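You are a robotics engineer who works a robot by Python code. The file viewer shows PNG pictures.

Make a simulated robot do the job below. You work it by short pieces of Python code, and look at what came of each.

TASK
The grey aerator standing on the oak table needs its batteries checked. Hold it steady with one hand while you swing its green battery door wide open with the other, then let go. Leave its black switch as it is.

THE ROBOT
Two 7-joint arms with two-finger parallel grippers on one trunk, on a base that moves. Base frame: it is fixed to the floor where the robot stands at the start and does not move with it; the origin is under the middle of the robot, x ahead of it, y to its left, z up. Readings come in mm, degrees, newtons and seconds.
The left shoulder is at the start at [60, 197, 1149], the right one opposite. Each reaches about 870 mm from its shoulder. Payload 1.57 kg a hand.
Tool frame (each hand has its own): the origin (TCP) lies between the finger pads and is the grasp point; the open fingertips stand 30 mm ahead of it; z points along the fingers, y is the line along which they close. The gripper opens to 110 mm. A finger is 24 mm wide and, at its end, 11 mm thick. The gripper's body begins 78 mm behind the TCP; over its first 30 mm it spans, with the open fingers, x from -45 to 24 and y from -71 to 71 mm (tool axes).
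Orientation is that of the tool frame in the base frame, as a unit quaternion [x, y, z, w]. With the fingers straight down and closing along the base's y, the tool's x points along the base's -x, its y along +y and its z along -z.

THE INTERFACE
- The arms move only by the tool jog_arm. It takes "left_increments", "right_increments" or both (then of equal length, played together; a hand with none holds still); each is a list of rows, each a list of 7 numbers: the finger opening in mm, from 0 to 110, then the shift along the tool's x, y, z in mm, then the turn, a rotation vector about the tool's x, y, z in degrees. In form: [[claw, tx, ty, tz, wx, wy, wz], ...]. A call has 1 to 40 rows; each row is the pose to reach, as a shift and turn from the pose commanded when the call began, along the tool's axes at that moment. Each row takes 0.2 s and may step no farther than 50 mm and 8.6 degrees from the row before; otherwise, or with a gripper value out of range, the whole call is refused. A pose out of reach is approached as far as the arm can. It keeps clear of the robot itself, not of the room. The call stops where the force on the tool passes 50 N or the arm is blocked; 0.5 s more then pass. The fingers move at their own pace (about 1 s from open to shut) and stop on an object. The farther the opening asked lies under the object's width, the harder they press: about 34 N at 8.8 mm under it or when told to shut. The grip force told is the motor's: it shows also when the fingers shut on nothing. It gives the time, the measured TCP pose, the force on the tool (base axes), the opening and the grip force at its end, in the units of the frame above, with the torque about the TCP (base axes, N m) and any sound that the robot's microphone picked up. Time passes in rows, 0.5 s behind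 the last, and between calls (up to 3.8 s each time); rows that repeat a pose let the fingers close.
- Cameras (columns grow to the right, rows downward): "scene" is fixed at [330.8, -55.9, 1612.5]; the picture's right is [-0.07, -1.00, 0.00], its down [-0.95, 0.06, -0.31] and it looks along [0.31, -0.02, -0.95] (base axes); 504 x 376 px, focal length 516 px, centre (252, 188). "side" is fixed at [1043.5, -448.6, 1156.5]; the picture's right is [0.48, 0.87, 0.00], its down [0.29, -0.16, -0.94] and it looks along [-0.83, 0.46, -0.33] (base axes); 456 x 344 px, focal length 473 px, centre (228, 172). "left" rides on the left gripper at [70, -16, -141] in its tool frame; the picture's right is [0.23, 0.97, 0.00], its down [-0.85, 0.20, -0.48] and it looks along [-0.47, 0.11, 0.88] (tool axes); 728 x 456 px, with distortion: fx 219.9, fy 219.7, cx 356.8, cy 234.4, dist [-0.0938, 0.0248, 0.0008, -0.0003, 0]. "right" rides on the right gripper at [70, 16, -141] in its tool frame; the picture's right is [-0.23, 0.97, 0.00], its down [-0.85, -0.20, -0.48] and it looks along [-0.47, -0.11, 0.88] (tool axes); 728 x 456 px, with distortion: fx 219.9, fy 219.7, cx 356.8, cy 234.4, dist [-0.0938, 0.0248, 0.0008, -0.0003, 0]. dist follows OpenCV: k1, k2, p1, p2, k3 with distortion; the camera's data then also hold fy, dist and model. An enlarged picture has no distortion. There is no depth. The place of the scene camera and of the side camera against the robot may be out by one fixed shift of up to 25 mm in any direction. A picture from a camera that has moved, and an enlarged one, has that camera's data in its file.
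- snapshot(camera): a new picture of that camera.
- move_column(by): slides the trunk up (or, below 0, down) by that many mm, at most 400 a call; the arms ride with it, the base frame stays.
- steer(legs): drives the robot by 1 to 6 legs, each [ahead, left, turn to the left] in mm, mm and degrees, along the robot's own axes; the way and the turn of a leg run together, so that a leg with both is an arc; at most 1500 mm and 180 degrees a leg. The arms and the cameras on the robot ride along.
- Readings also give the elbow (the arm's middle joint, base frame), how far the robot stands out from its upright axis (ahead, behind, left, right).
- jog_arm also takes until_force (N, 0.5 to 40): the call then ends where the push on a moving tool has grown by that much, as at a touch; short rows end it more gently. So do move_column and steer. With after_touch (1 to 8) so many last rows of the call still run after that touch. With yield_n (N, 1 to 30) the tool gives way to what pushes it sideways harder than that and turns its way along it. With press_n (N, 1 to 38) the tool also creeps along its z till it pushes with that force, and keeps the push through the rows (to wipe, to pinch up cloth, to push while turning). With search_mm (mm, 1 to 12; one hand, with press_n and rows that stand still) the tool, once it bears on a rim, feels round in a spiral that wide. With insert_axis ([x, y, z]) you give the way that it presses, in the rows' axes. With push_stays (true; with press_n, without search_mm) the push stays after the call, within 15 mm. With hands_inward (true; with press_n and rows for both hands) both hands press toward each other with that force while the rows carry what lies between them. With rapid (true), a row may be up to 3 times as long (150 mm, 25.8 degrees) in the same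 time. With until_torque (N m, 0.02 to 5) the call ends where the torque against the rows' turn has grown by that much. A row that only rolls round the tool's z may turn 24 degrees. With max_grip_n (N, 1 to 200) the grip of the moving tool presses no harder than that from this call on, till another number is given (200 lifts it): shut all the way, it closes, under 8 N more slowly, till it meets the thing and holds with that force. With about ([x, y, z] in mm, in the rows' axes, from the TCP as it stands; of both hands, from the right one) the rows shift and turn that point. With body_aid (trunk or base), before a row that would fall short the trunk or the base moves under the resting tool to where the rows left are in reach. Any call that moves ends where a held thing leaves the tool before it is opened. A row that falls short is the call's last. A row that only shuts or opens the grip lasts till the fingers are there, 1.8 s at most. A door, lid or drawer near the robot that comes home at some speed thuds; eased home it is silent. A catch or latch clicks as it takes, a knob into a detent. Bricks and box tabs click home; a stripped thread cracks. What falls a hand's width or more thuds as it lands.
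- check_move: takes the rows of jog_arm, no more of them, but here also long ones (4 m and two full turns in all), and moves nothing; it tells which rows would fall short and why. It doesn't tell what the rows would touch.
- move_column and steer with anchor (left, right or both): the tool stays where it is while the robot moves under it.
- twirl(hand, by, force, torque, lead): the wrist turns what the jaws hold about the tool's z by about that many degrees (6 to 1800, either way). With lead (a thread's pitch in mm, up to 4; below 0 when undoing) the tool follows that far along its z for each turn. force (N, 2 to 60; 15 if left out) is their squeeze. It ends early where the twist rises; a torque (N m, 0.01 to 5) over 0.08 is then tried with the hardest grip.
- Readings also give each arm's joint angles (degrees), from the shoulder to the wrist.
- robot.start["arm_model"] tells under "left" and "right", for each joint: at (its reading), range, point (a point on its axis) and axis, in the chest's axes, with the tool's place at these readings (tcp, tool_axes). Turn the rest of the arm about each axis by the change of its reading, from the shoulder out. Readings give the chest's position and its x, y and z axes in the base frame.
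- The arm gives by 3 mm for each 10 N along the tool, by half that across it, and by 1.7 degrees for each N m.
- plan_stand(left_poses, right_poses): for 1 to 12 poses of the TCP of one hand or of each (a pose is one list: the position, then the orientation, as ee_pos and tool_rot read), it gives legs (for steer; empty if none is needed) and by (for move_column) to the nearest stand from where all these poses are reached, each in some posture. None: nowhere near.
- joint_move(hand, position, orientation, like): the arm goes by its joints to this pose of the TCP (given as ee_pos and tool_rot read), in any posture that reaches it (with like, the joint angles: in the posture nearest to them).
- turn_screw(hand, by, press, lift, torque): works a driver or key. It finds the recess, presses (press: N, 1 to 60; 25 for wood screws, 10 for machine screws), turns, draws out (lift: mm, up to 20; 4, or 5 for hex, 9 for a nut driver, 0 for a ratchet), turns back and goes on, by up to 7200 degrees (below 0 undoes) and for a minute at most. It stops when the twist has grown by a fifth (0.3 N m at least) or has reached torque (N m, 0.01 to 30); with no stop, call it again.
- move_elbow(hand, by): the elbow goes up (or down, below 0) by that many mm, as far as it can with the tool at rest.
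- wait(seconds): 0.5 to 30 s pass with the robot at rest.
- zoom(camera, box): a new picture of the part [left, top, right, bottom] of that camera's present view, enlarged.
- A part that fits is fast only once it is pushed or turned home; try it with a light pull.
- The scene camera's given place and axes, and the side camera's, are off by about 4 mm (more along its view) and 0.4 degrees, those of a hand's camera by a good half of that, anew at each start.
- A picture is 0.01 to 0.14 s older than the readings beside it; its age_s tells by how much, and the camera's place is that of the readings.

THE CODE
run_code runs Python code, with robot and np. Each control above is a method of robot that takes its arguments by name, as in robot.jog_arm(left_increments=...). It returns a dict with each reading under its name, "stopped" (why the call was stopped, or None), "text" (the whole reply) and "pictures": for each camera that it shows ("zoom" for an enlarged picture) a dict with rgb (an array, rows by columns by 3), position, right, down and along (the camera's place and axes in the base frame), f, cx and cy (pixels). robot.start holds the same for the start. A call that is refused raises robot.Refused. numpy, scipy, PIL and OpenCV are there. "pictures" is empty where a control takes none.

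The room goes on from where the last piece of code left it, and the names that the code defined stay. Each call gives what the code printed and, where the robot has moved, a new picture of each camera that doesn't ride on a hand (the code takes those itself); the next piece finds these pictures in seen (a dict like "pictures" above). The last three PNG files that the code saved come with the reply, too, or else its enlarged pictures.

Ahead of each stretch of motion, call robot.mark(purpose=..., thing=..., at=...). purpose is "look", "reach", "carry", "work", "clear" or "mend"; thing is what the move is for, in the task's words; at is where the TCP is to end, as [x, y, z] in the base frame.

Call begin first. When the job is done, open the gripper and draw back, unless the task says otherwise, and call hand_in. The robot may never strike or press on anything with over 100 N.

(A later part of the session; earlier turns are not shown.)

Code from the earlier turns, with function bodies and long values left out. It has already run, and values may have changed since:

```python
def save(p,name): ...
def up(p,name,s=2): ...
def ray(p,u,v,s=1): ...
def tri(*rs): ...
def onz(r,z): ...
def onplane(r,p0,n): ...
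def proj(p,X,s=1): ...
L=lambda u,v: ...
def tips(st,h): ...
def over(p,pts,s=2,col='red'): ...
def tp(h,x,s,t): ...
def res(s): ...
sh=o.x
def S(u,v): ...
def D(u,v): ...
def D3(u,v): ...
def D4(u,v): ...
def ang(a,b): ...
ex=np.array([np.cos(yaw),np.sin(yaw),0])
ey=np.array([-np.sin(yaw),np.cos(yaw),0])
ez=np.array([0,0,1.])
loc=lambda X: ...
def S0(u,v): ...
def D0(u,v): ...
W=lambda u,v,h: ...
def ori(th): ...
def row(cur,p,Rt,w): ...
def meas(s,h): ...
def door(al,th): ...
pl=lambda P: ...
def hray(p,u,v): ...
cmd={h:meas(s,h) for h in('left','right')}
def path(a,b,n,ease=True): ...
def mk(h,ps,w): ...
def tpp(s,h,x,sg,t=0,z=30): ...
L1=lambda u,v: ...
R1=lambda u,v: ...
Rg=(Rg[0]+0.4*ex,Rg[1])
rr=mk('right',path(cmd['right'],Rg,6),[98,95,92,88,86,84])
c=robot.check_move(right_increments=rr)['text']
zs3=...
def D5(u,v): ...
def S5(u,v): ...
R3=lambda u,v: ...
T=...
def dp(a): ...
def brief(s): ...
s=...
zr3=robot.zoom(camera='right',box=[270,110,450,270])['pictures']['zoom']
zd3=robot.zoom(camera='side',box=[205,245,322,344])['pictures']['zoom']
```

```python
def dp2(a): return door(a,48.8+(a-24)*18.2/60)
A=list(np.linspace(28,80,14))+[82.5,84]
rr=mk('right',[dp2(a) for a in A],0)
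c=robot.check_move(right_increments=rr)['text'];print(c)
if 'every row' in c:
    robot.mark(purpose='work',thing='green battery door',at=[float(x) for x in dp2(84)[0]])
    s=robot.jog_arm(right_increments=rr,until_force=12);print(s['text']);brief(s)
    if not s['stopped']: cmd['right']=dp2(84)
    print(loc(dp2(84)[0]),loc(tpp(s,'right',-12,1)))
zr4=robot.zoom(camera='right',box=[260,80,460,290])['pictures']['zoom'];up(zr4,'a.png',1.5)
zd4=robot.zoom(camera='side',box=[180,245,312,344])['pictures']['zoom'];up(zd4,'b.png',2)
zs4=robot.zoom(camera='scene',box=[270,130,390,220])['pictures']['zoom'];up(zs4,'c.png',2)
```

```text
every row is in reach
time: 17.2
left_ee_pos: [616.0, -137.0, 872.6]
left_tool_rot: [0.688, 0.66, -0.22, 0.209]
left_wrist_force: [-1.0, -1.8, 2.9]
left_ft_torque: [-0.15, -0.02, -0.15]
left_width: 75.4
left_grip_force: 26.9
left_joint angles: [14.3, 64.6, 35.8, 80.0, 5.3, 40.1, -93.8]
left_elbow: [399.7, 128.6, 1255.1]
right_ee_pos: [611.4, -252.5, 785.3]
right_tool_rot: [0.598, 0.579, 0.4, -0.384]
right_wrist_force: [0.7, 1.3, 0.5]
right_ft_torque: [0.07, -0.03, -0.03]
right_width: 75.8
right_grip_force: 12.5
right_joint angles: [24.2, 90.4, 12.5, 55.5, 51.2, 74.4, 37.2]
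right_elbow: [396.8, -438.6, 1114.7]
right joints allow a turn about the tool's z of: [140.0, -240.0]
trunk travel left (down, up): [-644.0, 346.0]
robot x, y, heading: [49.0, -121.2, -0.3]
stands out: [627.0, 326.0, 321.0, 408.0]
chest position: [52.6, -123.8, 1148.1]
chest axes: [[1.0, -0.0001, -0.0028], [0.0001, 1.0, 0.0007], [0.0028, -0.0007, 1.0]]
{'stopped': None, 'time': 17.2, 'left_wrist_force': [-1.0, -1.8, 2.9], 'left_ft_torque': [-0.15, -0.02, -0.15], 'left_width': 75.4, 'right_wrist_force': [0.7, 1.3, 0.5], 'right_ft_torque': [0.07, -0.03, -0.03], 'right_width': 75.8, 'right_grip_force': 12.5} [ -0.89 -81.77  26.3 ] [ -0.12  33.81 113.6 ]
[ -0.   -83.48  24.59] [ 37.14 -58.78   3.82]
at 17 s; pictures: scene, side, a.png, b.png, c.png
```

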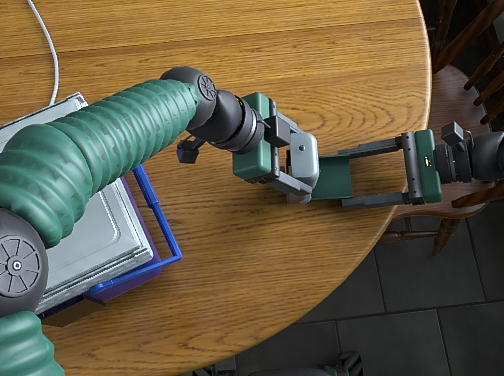

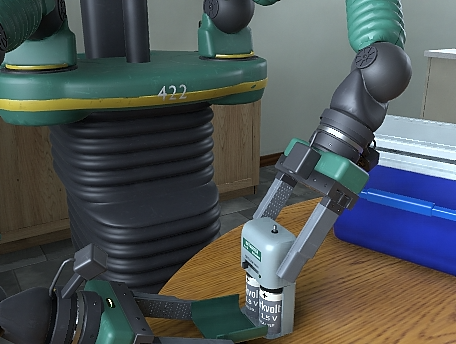

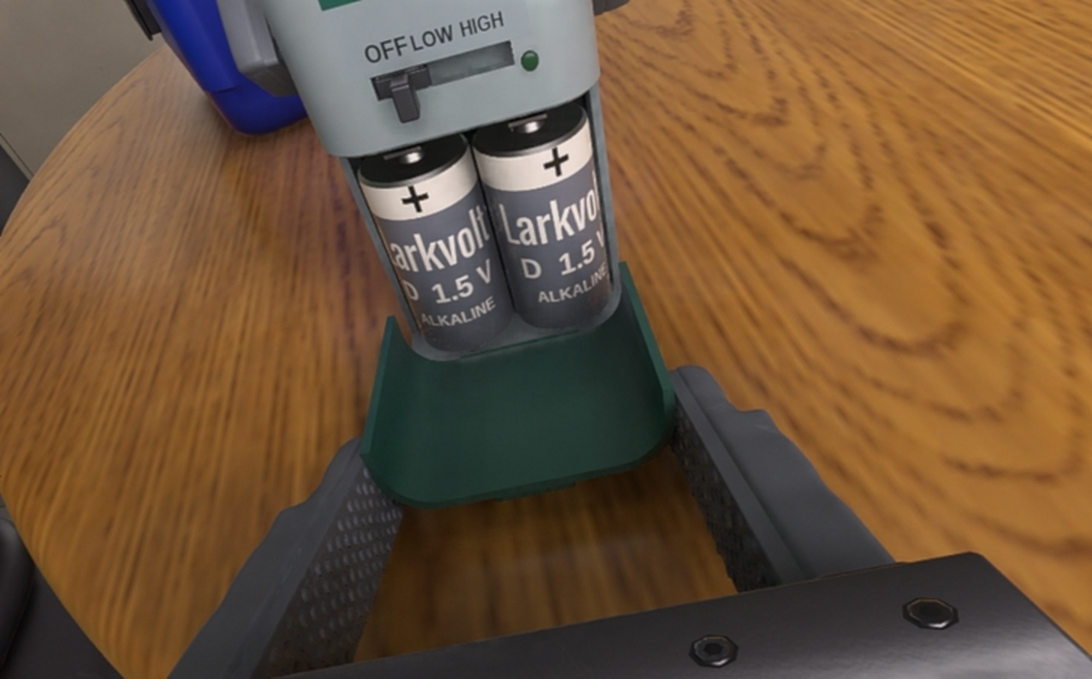

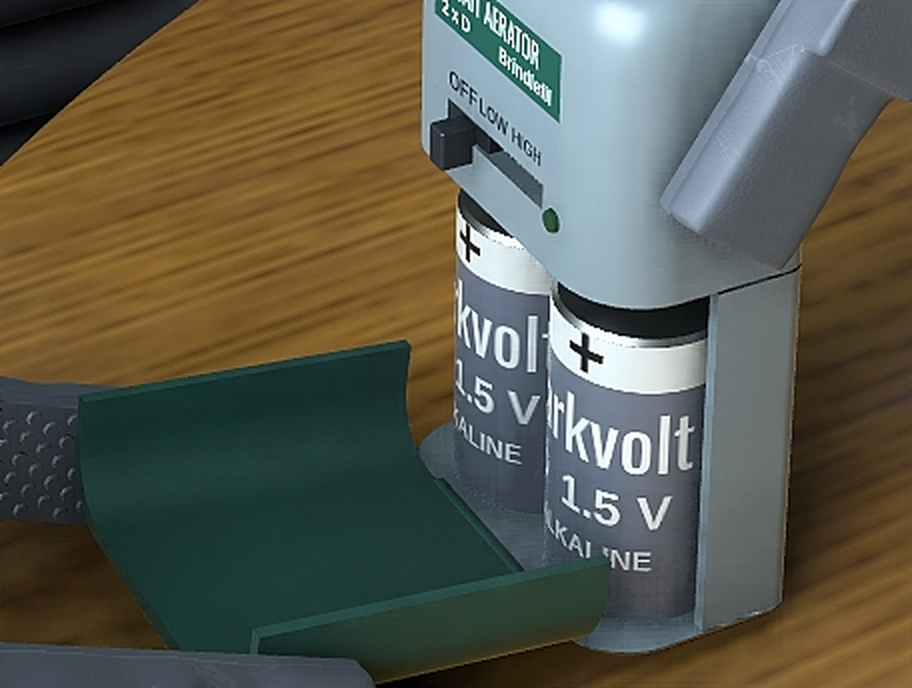

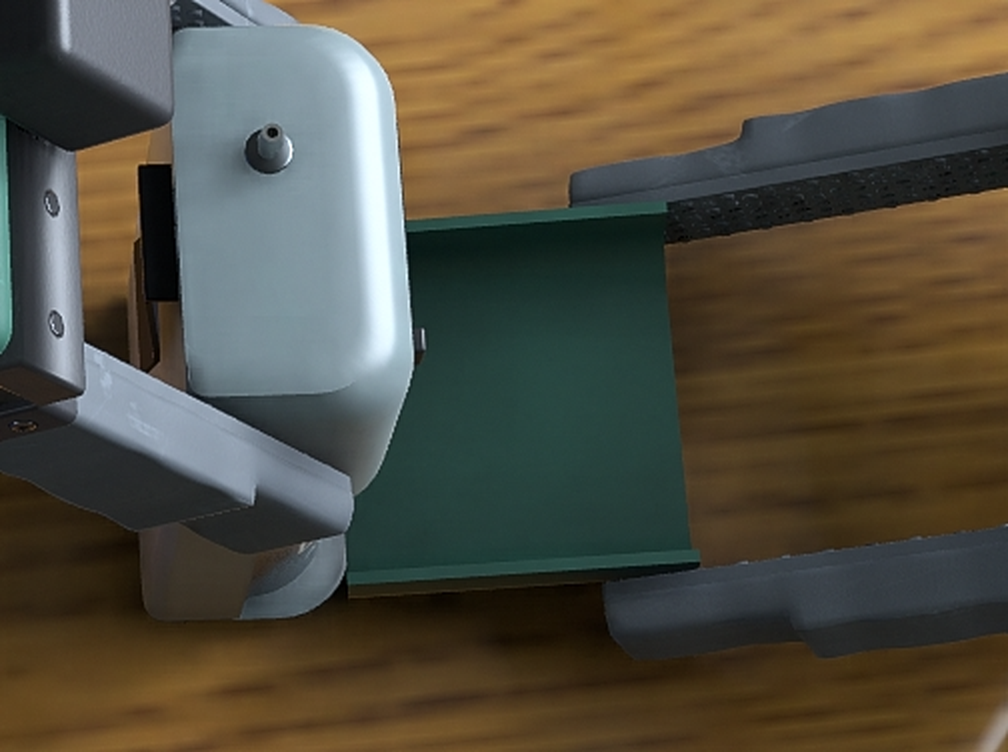

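```python
def Dz(p,u,v):
    a,d=ray(p,u,v,2);return a+sh,d
for u,a,b in[(-37.5,(406,340),(79,394)),(38,(607,566),(259,638))]:
    p,q=[loc(onplane(Dz(zd4,*uv),W(u,0,0),ex)) for uv in(a,b)];d=q-p
    print(p,q,np.linalg.norm(d),np.degrees(np.arctan2(-d[1],d[2])))
R4=lambda u,v:ray(zr4,u,v,1.5)
for a,b in[(((406,340),(388,319)),((79,394),(360,452))),(((607,566),(625,263)),((259,638),(676,394)))]:
    p,q=[loc(tri(Dz(zd4,*x[0]),R4(*x[1]))[0]) for x in(a,b)];d=q-p
    print(p,q,np.linalg.norm(d),np.degrees(np.arctan2(-d[1],d[2])))
```

```text
[-37.5    0.05  26.39] [-37.5  -68.69  35.7 ] 69.37041837401084 82.28474785860857
[38.   -0.6  25.31] [ 38.   -68.39  34.68] 68.4313775885129 82.13575025624826
[-41.64   2.4   23.78] [-41.2  -66.89  33.74] 70.00101725004514 81.81701829879891
[35.72  1.1  24.05] [ 36.2  -67.77  32.69] 69.41101533973148 82.85242319376302
at 17 s; pictures: none, as the robot has not moved
```

```python
e=door(86.3,67.5)
robot.mark(purpose='work',thing='green battery door',at=[float(x) for x in e[0]])
s=robot.jog_arm(right_increments=mk('right',[e],0),until_force=5);brief(s)
cmd['right']=e if not s['stopped'] else meas(s,'right')
p0,q0=cmd['right']
out=(p0-55*ey+85*ez,ori(55))
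ps=[(p0,q0)]+path((p0,q0),out,7)
rr=mk('right',ps,[92]+[100]*7)
c=robot.check_move(right_increments=rr)['text'];print(c)
if 'every row' in c:
    robot.mark(purpose='clear',thing='green battery door',at=[float(x) for x in out[0]])
    s=robot.jog_arm(right_increments=rr);print(s['text']);cmd['right']=out
zd5=robot.zoom(camera='side',box=[180,245,312,344])['pictures']['zoom'];up(zd5,'b.png',2)
```

```text
{'stopped': None, 'time': 17.7, 'left_wrist_force': [-1.2, -2.9, 2.1], 'left_ft_torque': [-0.15, -0.03, -0.11], 'left_width': 75.4, 'right_wrist_force': [0.5, 3.1, 0.1], 'right_ft_torque': [0.12, 0.02, 0.02], 'right_width': 75.8, 'right_grip_force': 12.3} [  0.24 -82.54  24.7 ] [ -0.12  33.91 113.6 ]
every row is in reach
time: 20.6
left_ee_pos: [616.4, -136.3, 872.6]
left_tool_rot: [0.687, 0.662, -0.217, 0.208]
left_wrist_force: [0.7, 0.0, 1.5]
left_ft_torque: [-0.02, -0.05, 0.03]
left_width: 75.4
left_grip_force: 27.4
left_joint angles: [14.3, 64.4, 35.6, 80.2, 5.3, 39.9, -93.5]
left_elbow: [396.3, 126.0, 1259.6]
right_ee_pos: [610.5, -308.9, 870.0]
right_tool_rot: [0.638, 0.616, 0.334, -0.32]
right_wrist_force: [-0.5, 0.8, 0.1]
right_ft_torque: [-0.01, 0.0, 0.01]
right_width: 99.7
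right_grip_force: 0.0
right_joint angles: [25.5, 69.1, 7.6, 72.1, 47.1, 70.5, 41.1]
right_elbow: [384.2, -442.7, 1226.0]
right joints allow a turn about the tool's z of: [140.0, -260.0]
trunk travel left (down, up): [-644.0, 346.0]
robot x, y, heading: [49.0, -121.2, -0.3]
stands out: [627.0, 326.0, 320.0, 445.0]
chest position: [52.6, -124.1, 1148.1]
chest axes: [[1.0, -0.0001, -0.0029], [0.0001, 1.0, 0.001], [0.0029, -0.001, 1.0]]
at 21 s; pictures: scene, side, b.png
```

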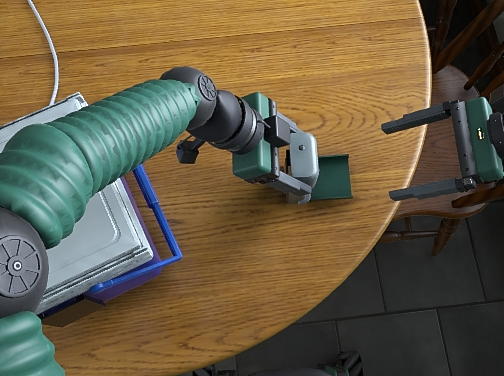

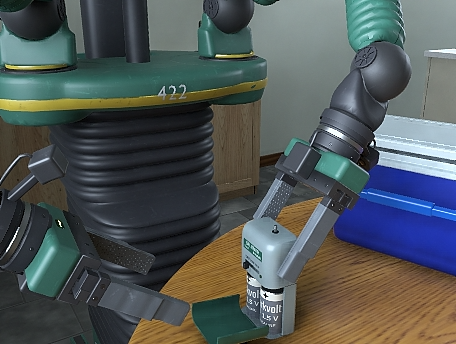

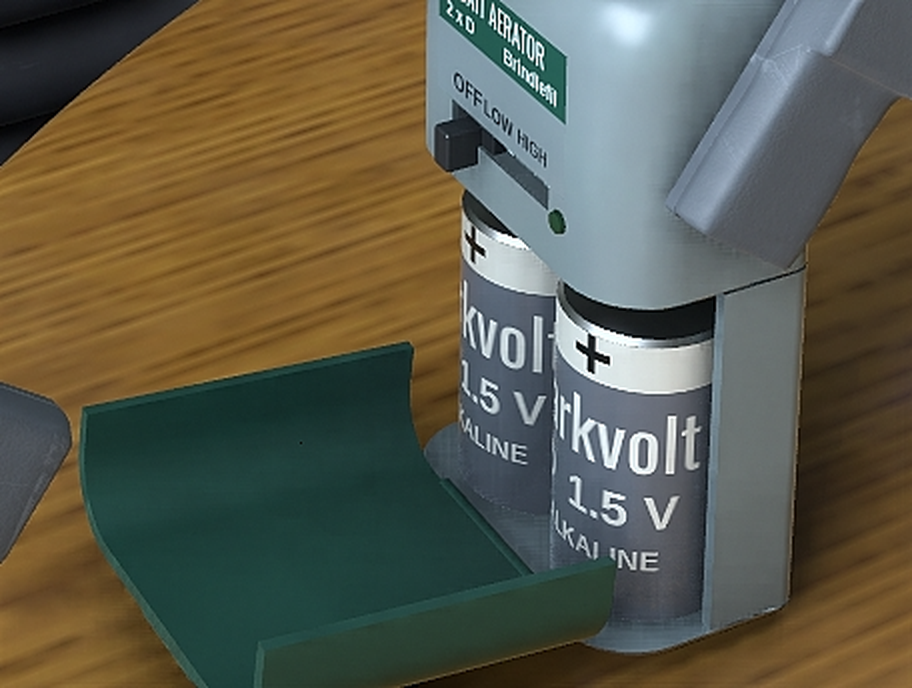

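```python
p0,q0=cmd['left']
out=(p0-q0.apply([0,0,125]),q0)
lr=mk('left',[(p0,q0)]+path((p0,q0),out,7),[94]+[104]*7)
c=robot.check_move(left_increments=lr)['text'];print(c)
if 'every row' in c:
    robot.mark(purpose='clear',thing='grey aerator',at=[float(x) for x in out[0]])
    s=robot.jog_arm(left_increments=lr);print(s['text']);cmd['left']=out
zd6=robot.zoom(camera='side',box=[165,210,330,344])['pictures']['zoom'];up(zd6,'b.png',2)
zs6=robot.zoom(camera='scene',box=[265,120,385,215])['pictures']['zoom'];up(zs6,'c.png',2)
```

```text
every row is in reach
time: 22.9
left_ee_pos: [619.7, -64.0, 977.6]
left_tool_rot: [0.687, 0.662, -0.218, 0.206]
left_wrist_force: [0.6, 0.5, 0.0]
left_ft_torque: [0.01, -0.03, 0.0]
left_width: 103.8
left_grip_force: 0.0
left_joint angles: [24.3, 52.3, 38.7, 82.4, 6.7, 52.7, -94.3]
left_elbow: [360.0, 163.2, 1316.4]
right_ee_pos: [610.5, -308.4, 870.0]
right_tool_rot: [0.639, 0.616, 0.332, -0.32]
right_wrist_force: [-0.2, 0.2, -0.2]
right_ft_torque: [0.03, -0.02, 0.01]
right_width: 99.7
right_grip_force: 0.1
right_joint angles: [25.5, 69.1, 7.6, 72.1, 47.1, 70.5, 41.1]
right_elbow: [384.2, -442.7, 1226.0]
left joints allow a turn about the tool's z of: [110.0, -300.0]
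trunk travel left (down, up): [-644.0, 346.0]
robot x, y, heading: [49.0, -121.2, -0.3]
stands out: [640.0, 326.0, 356.0, 445.0]
chest position: [52.7, -123.6, 1148.1]
chest axes: [[1.0, -0.0001, -0.0029], [0.0001, 1.0, 0.0005], [0.0029, -0.0005, 1.0]]
at 23 s; pictures: scene, side, b.png, c.png
```

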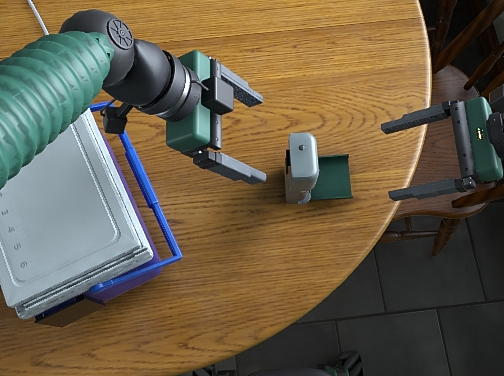

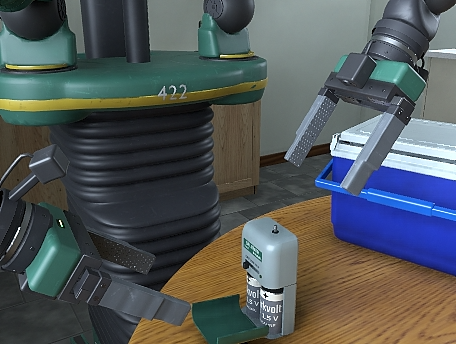

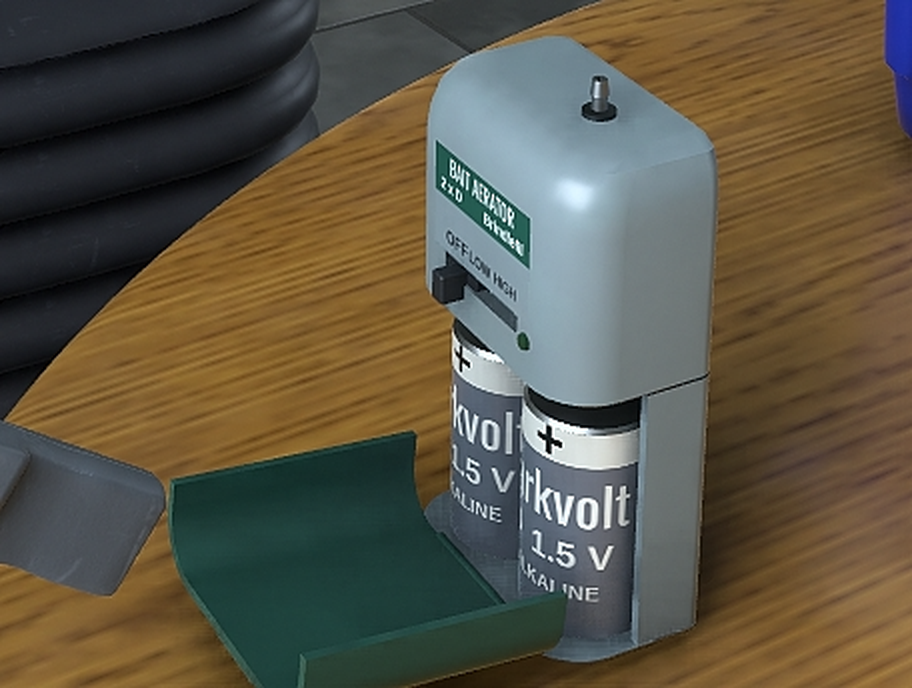

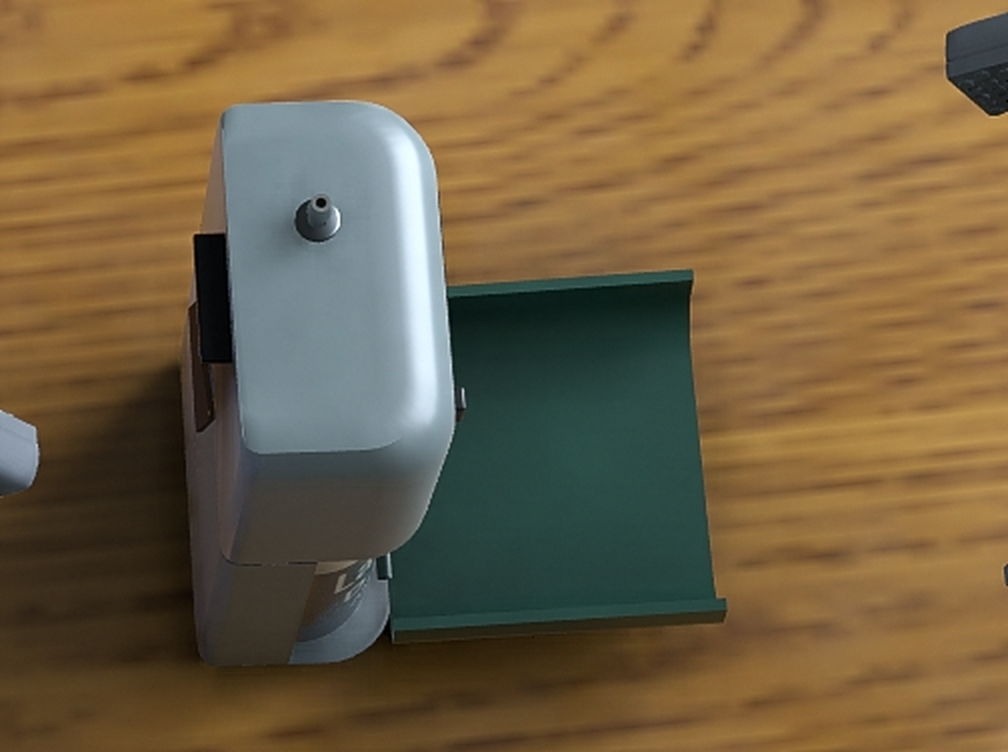

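```python
for u,a,b in[(-38,(412,431),(170,479)),(38,(565,598),(304,660))]:
    p,q=[loc(onplane(Dz(zd6,*uv),W(u,0,0),ex)) for uv in(a,b)];d=q-p
    print(np.degrees(np.arctan2(-d[1],d[2])))
print(tri(Dz(zd6,599,78),Dz(zs6,321,202))[0]-tri(S(619,215),D(596,128))[0])
```

```text
84.18893424719072
83.88891549272337
[-1.83 -0.48 -0.03]
at 23 s; pictures: none, as the robot has not moved
```

Request:
hand_in()

```text
Handed in.
```

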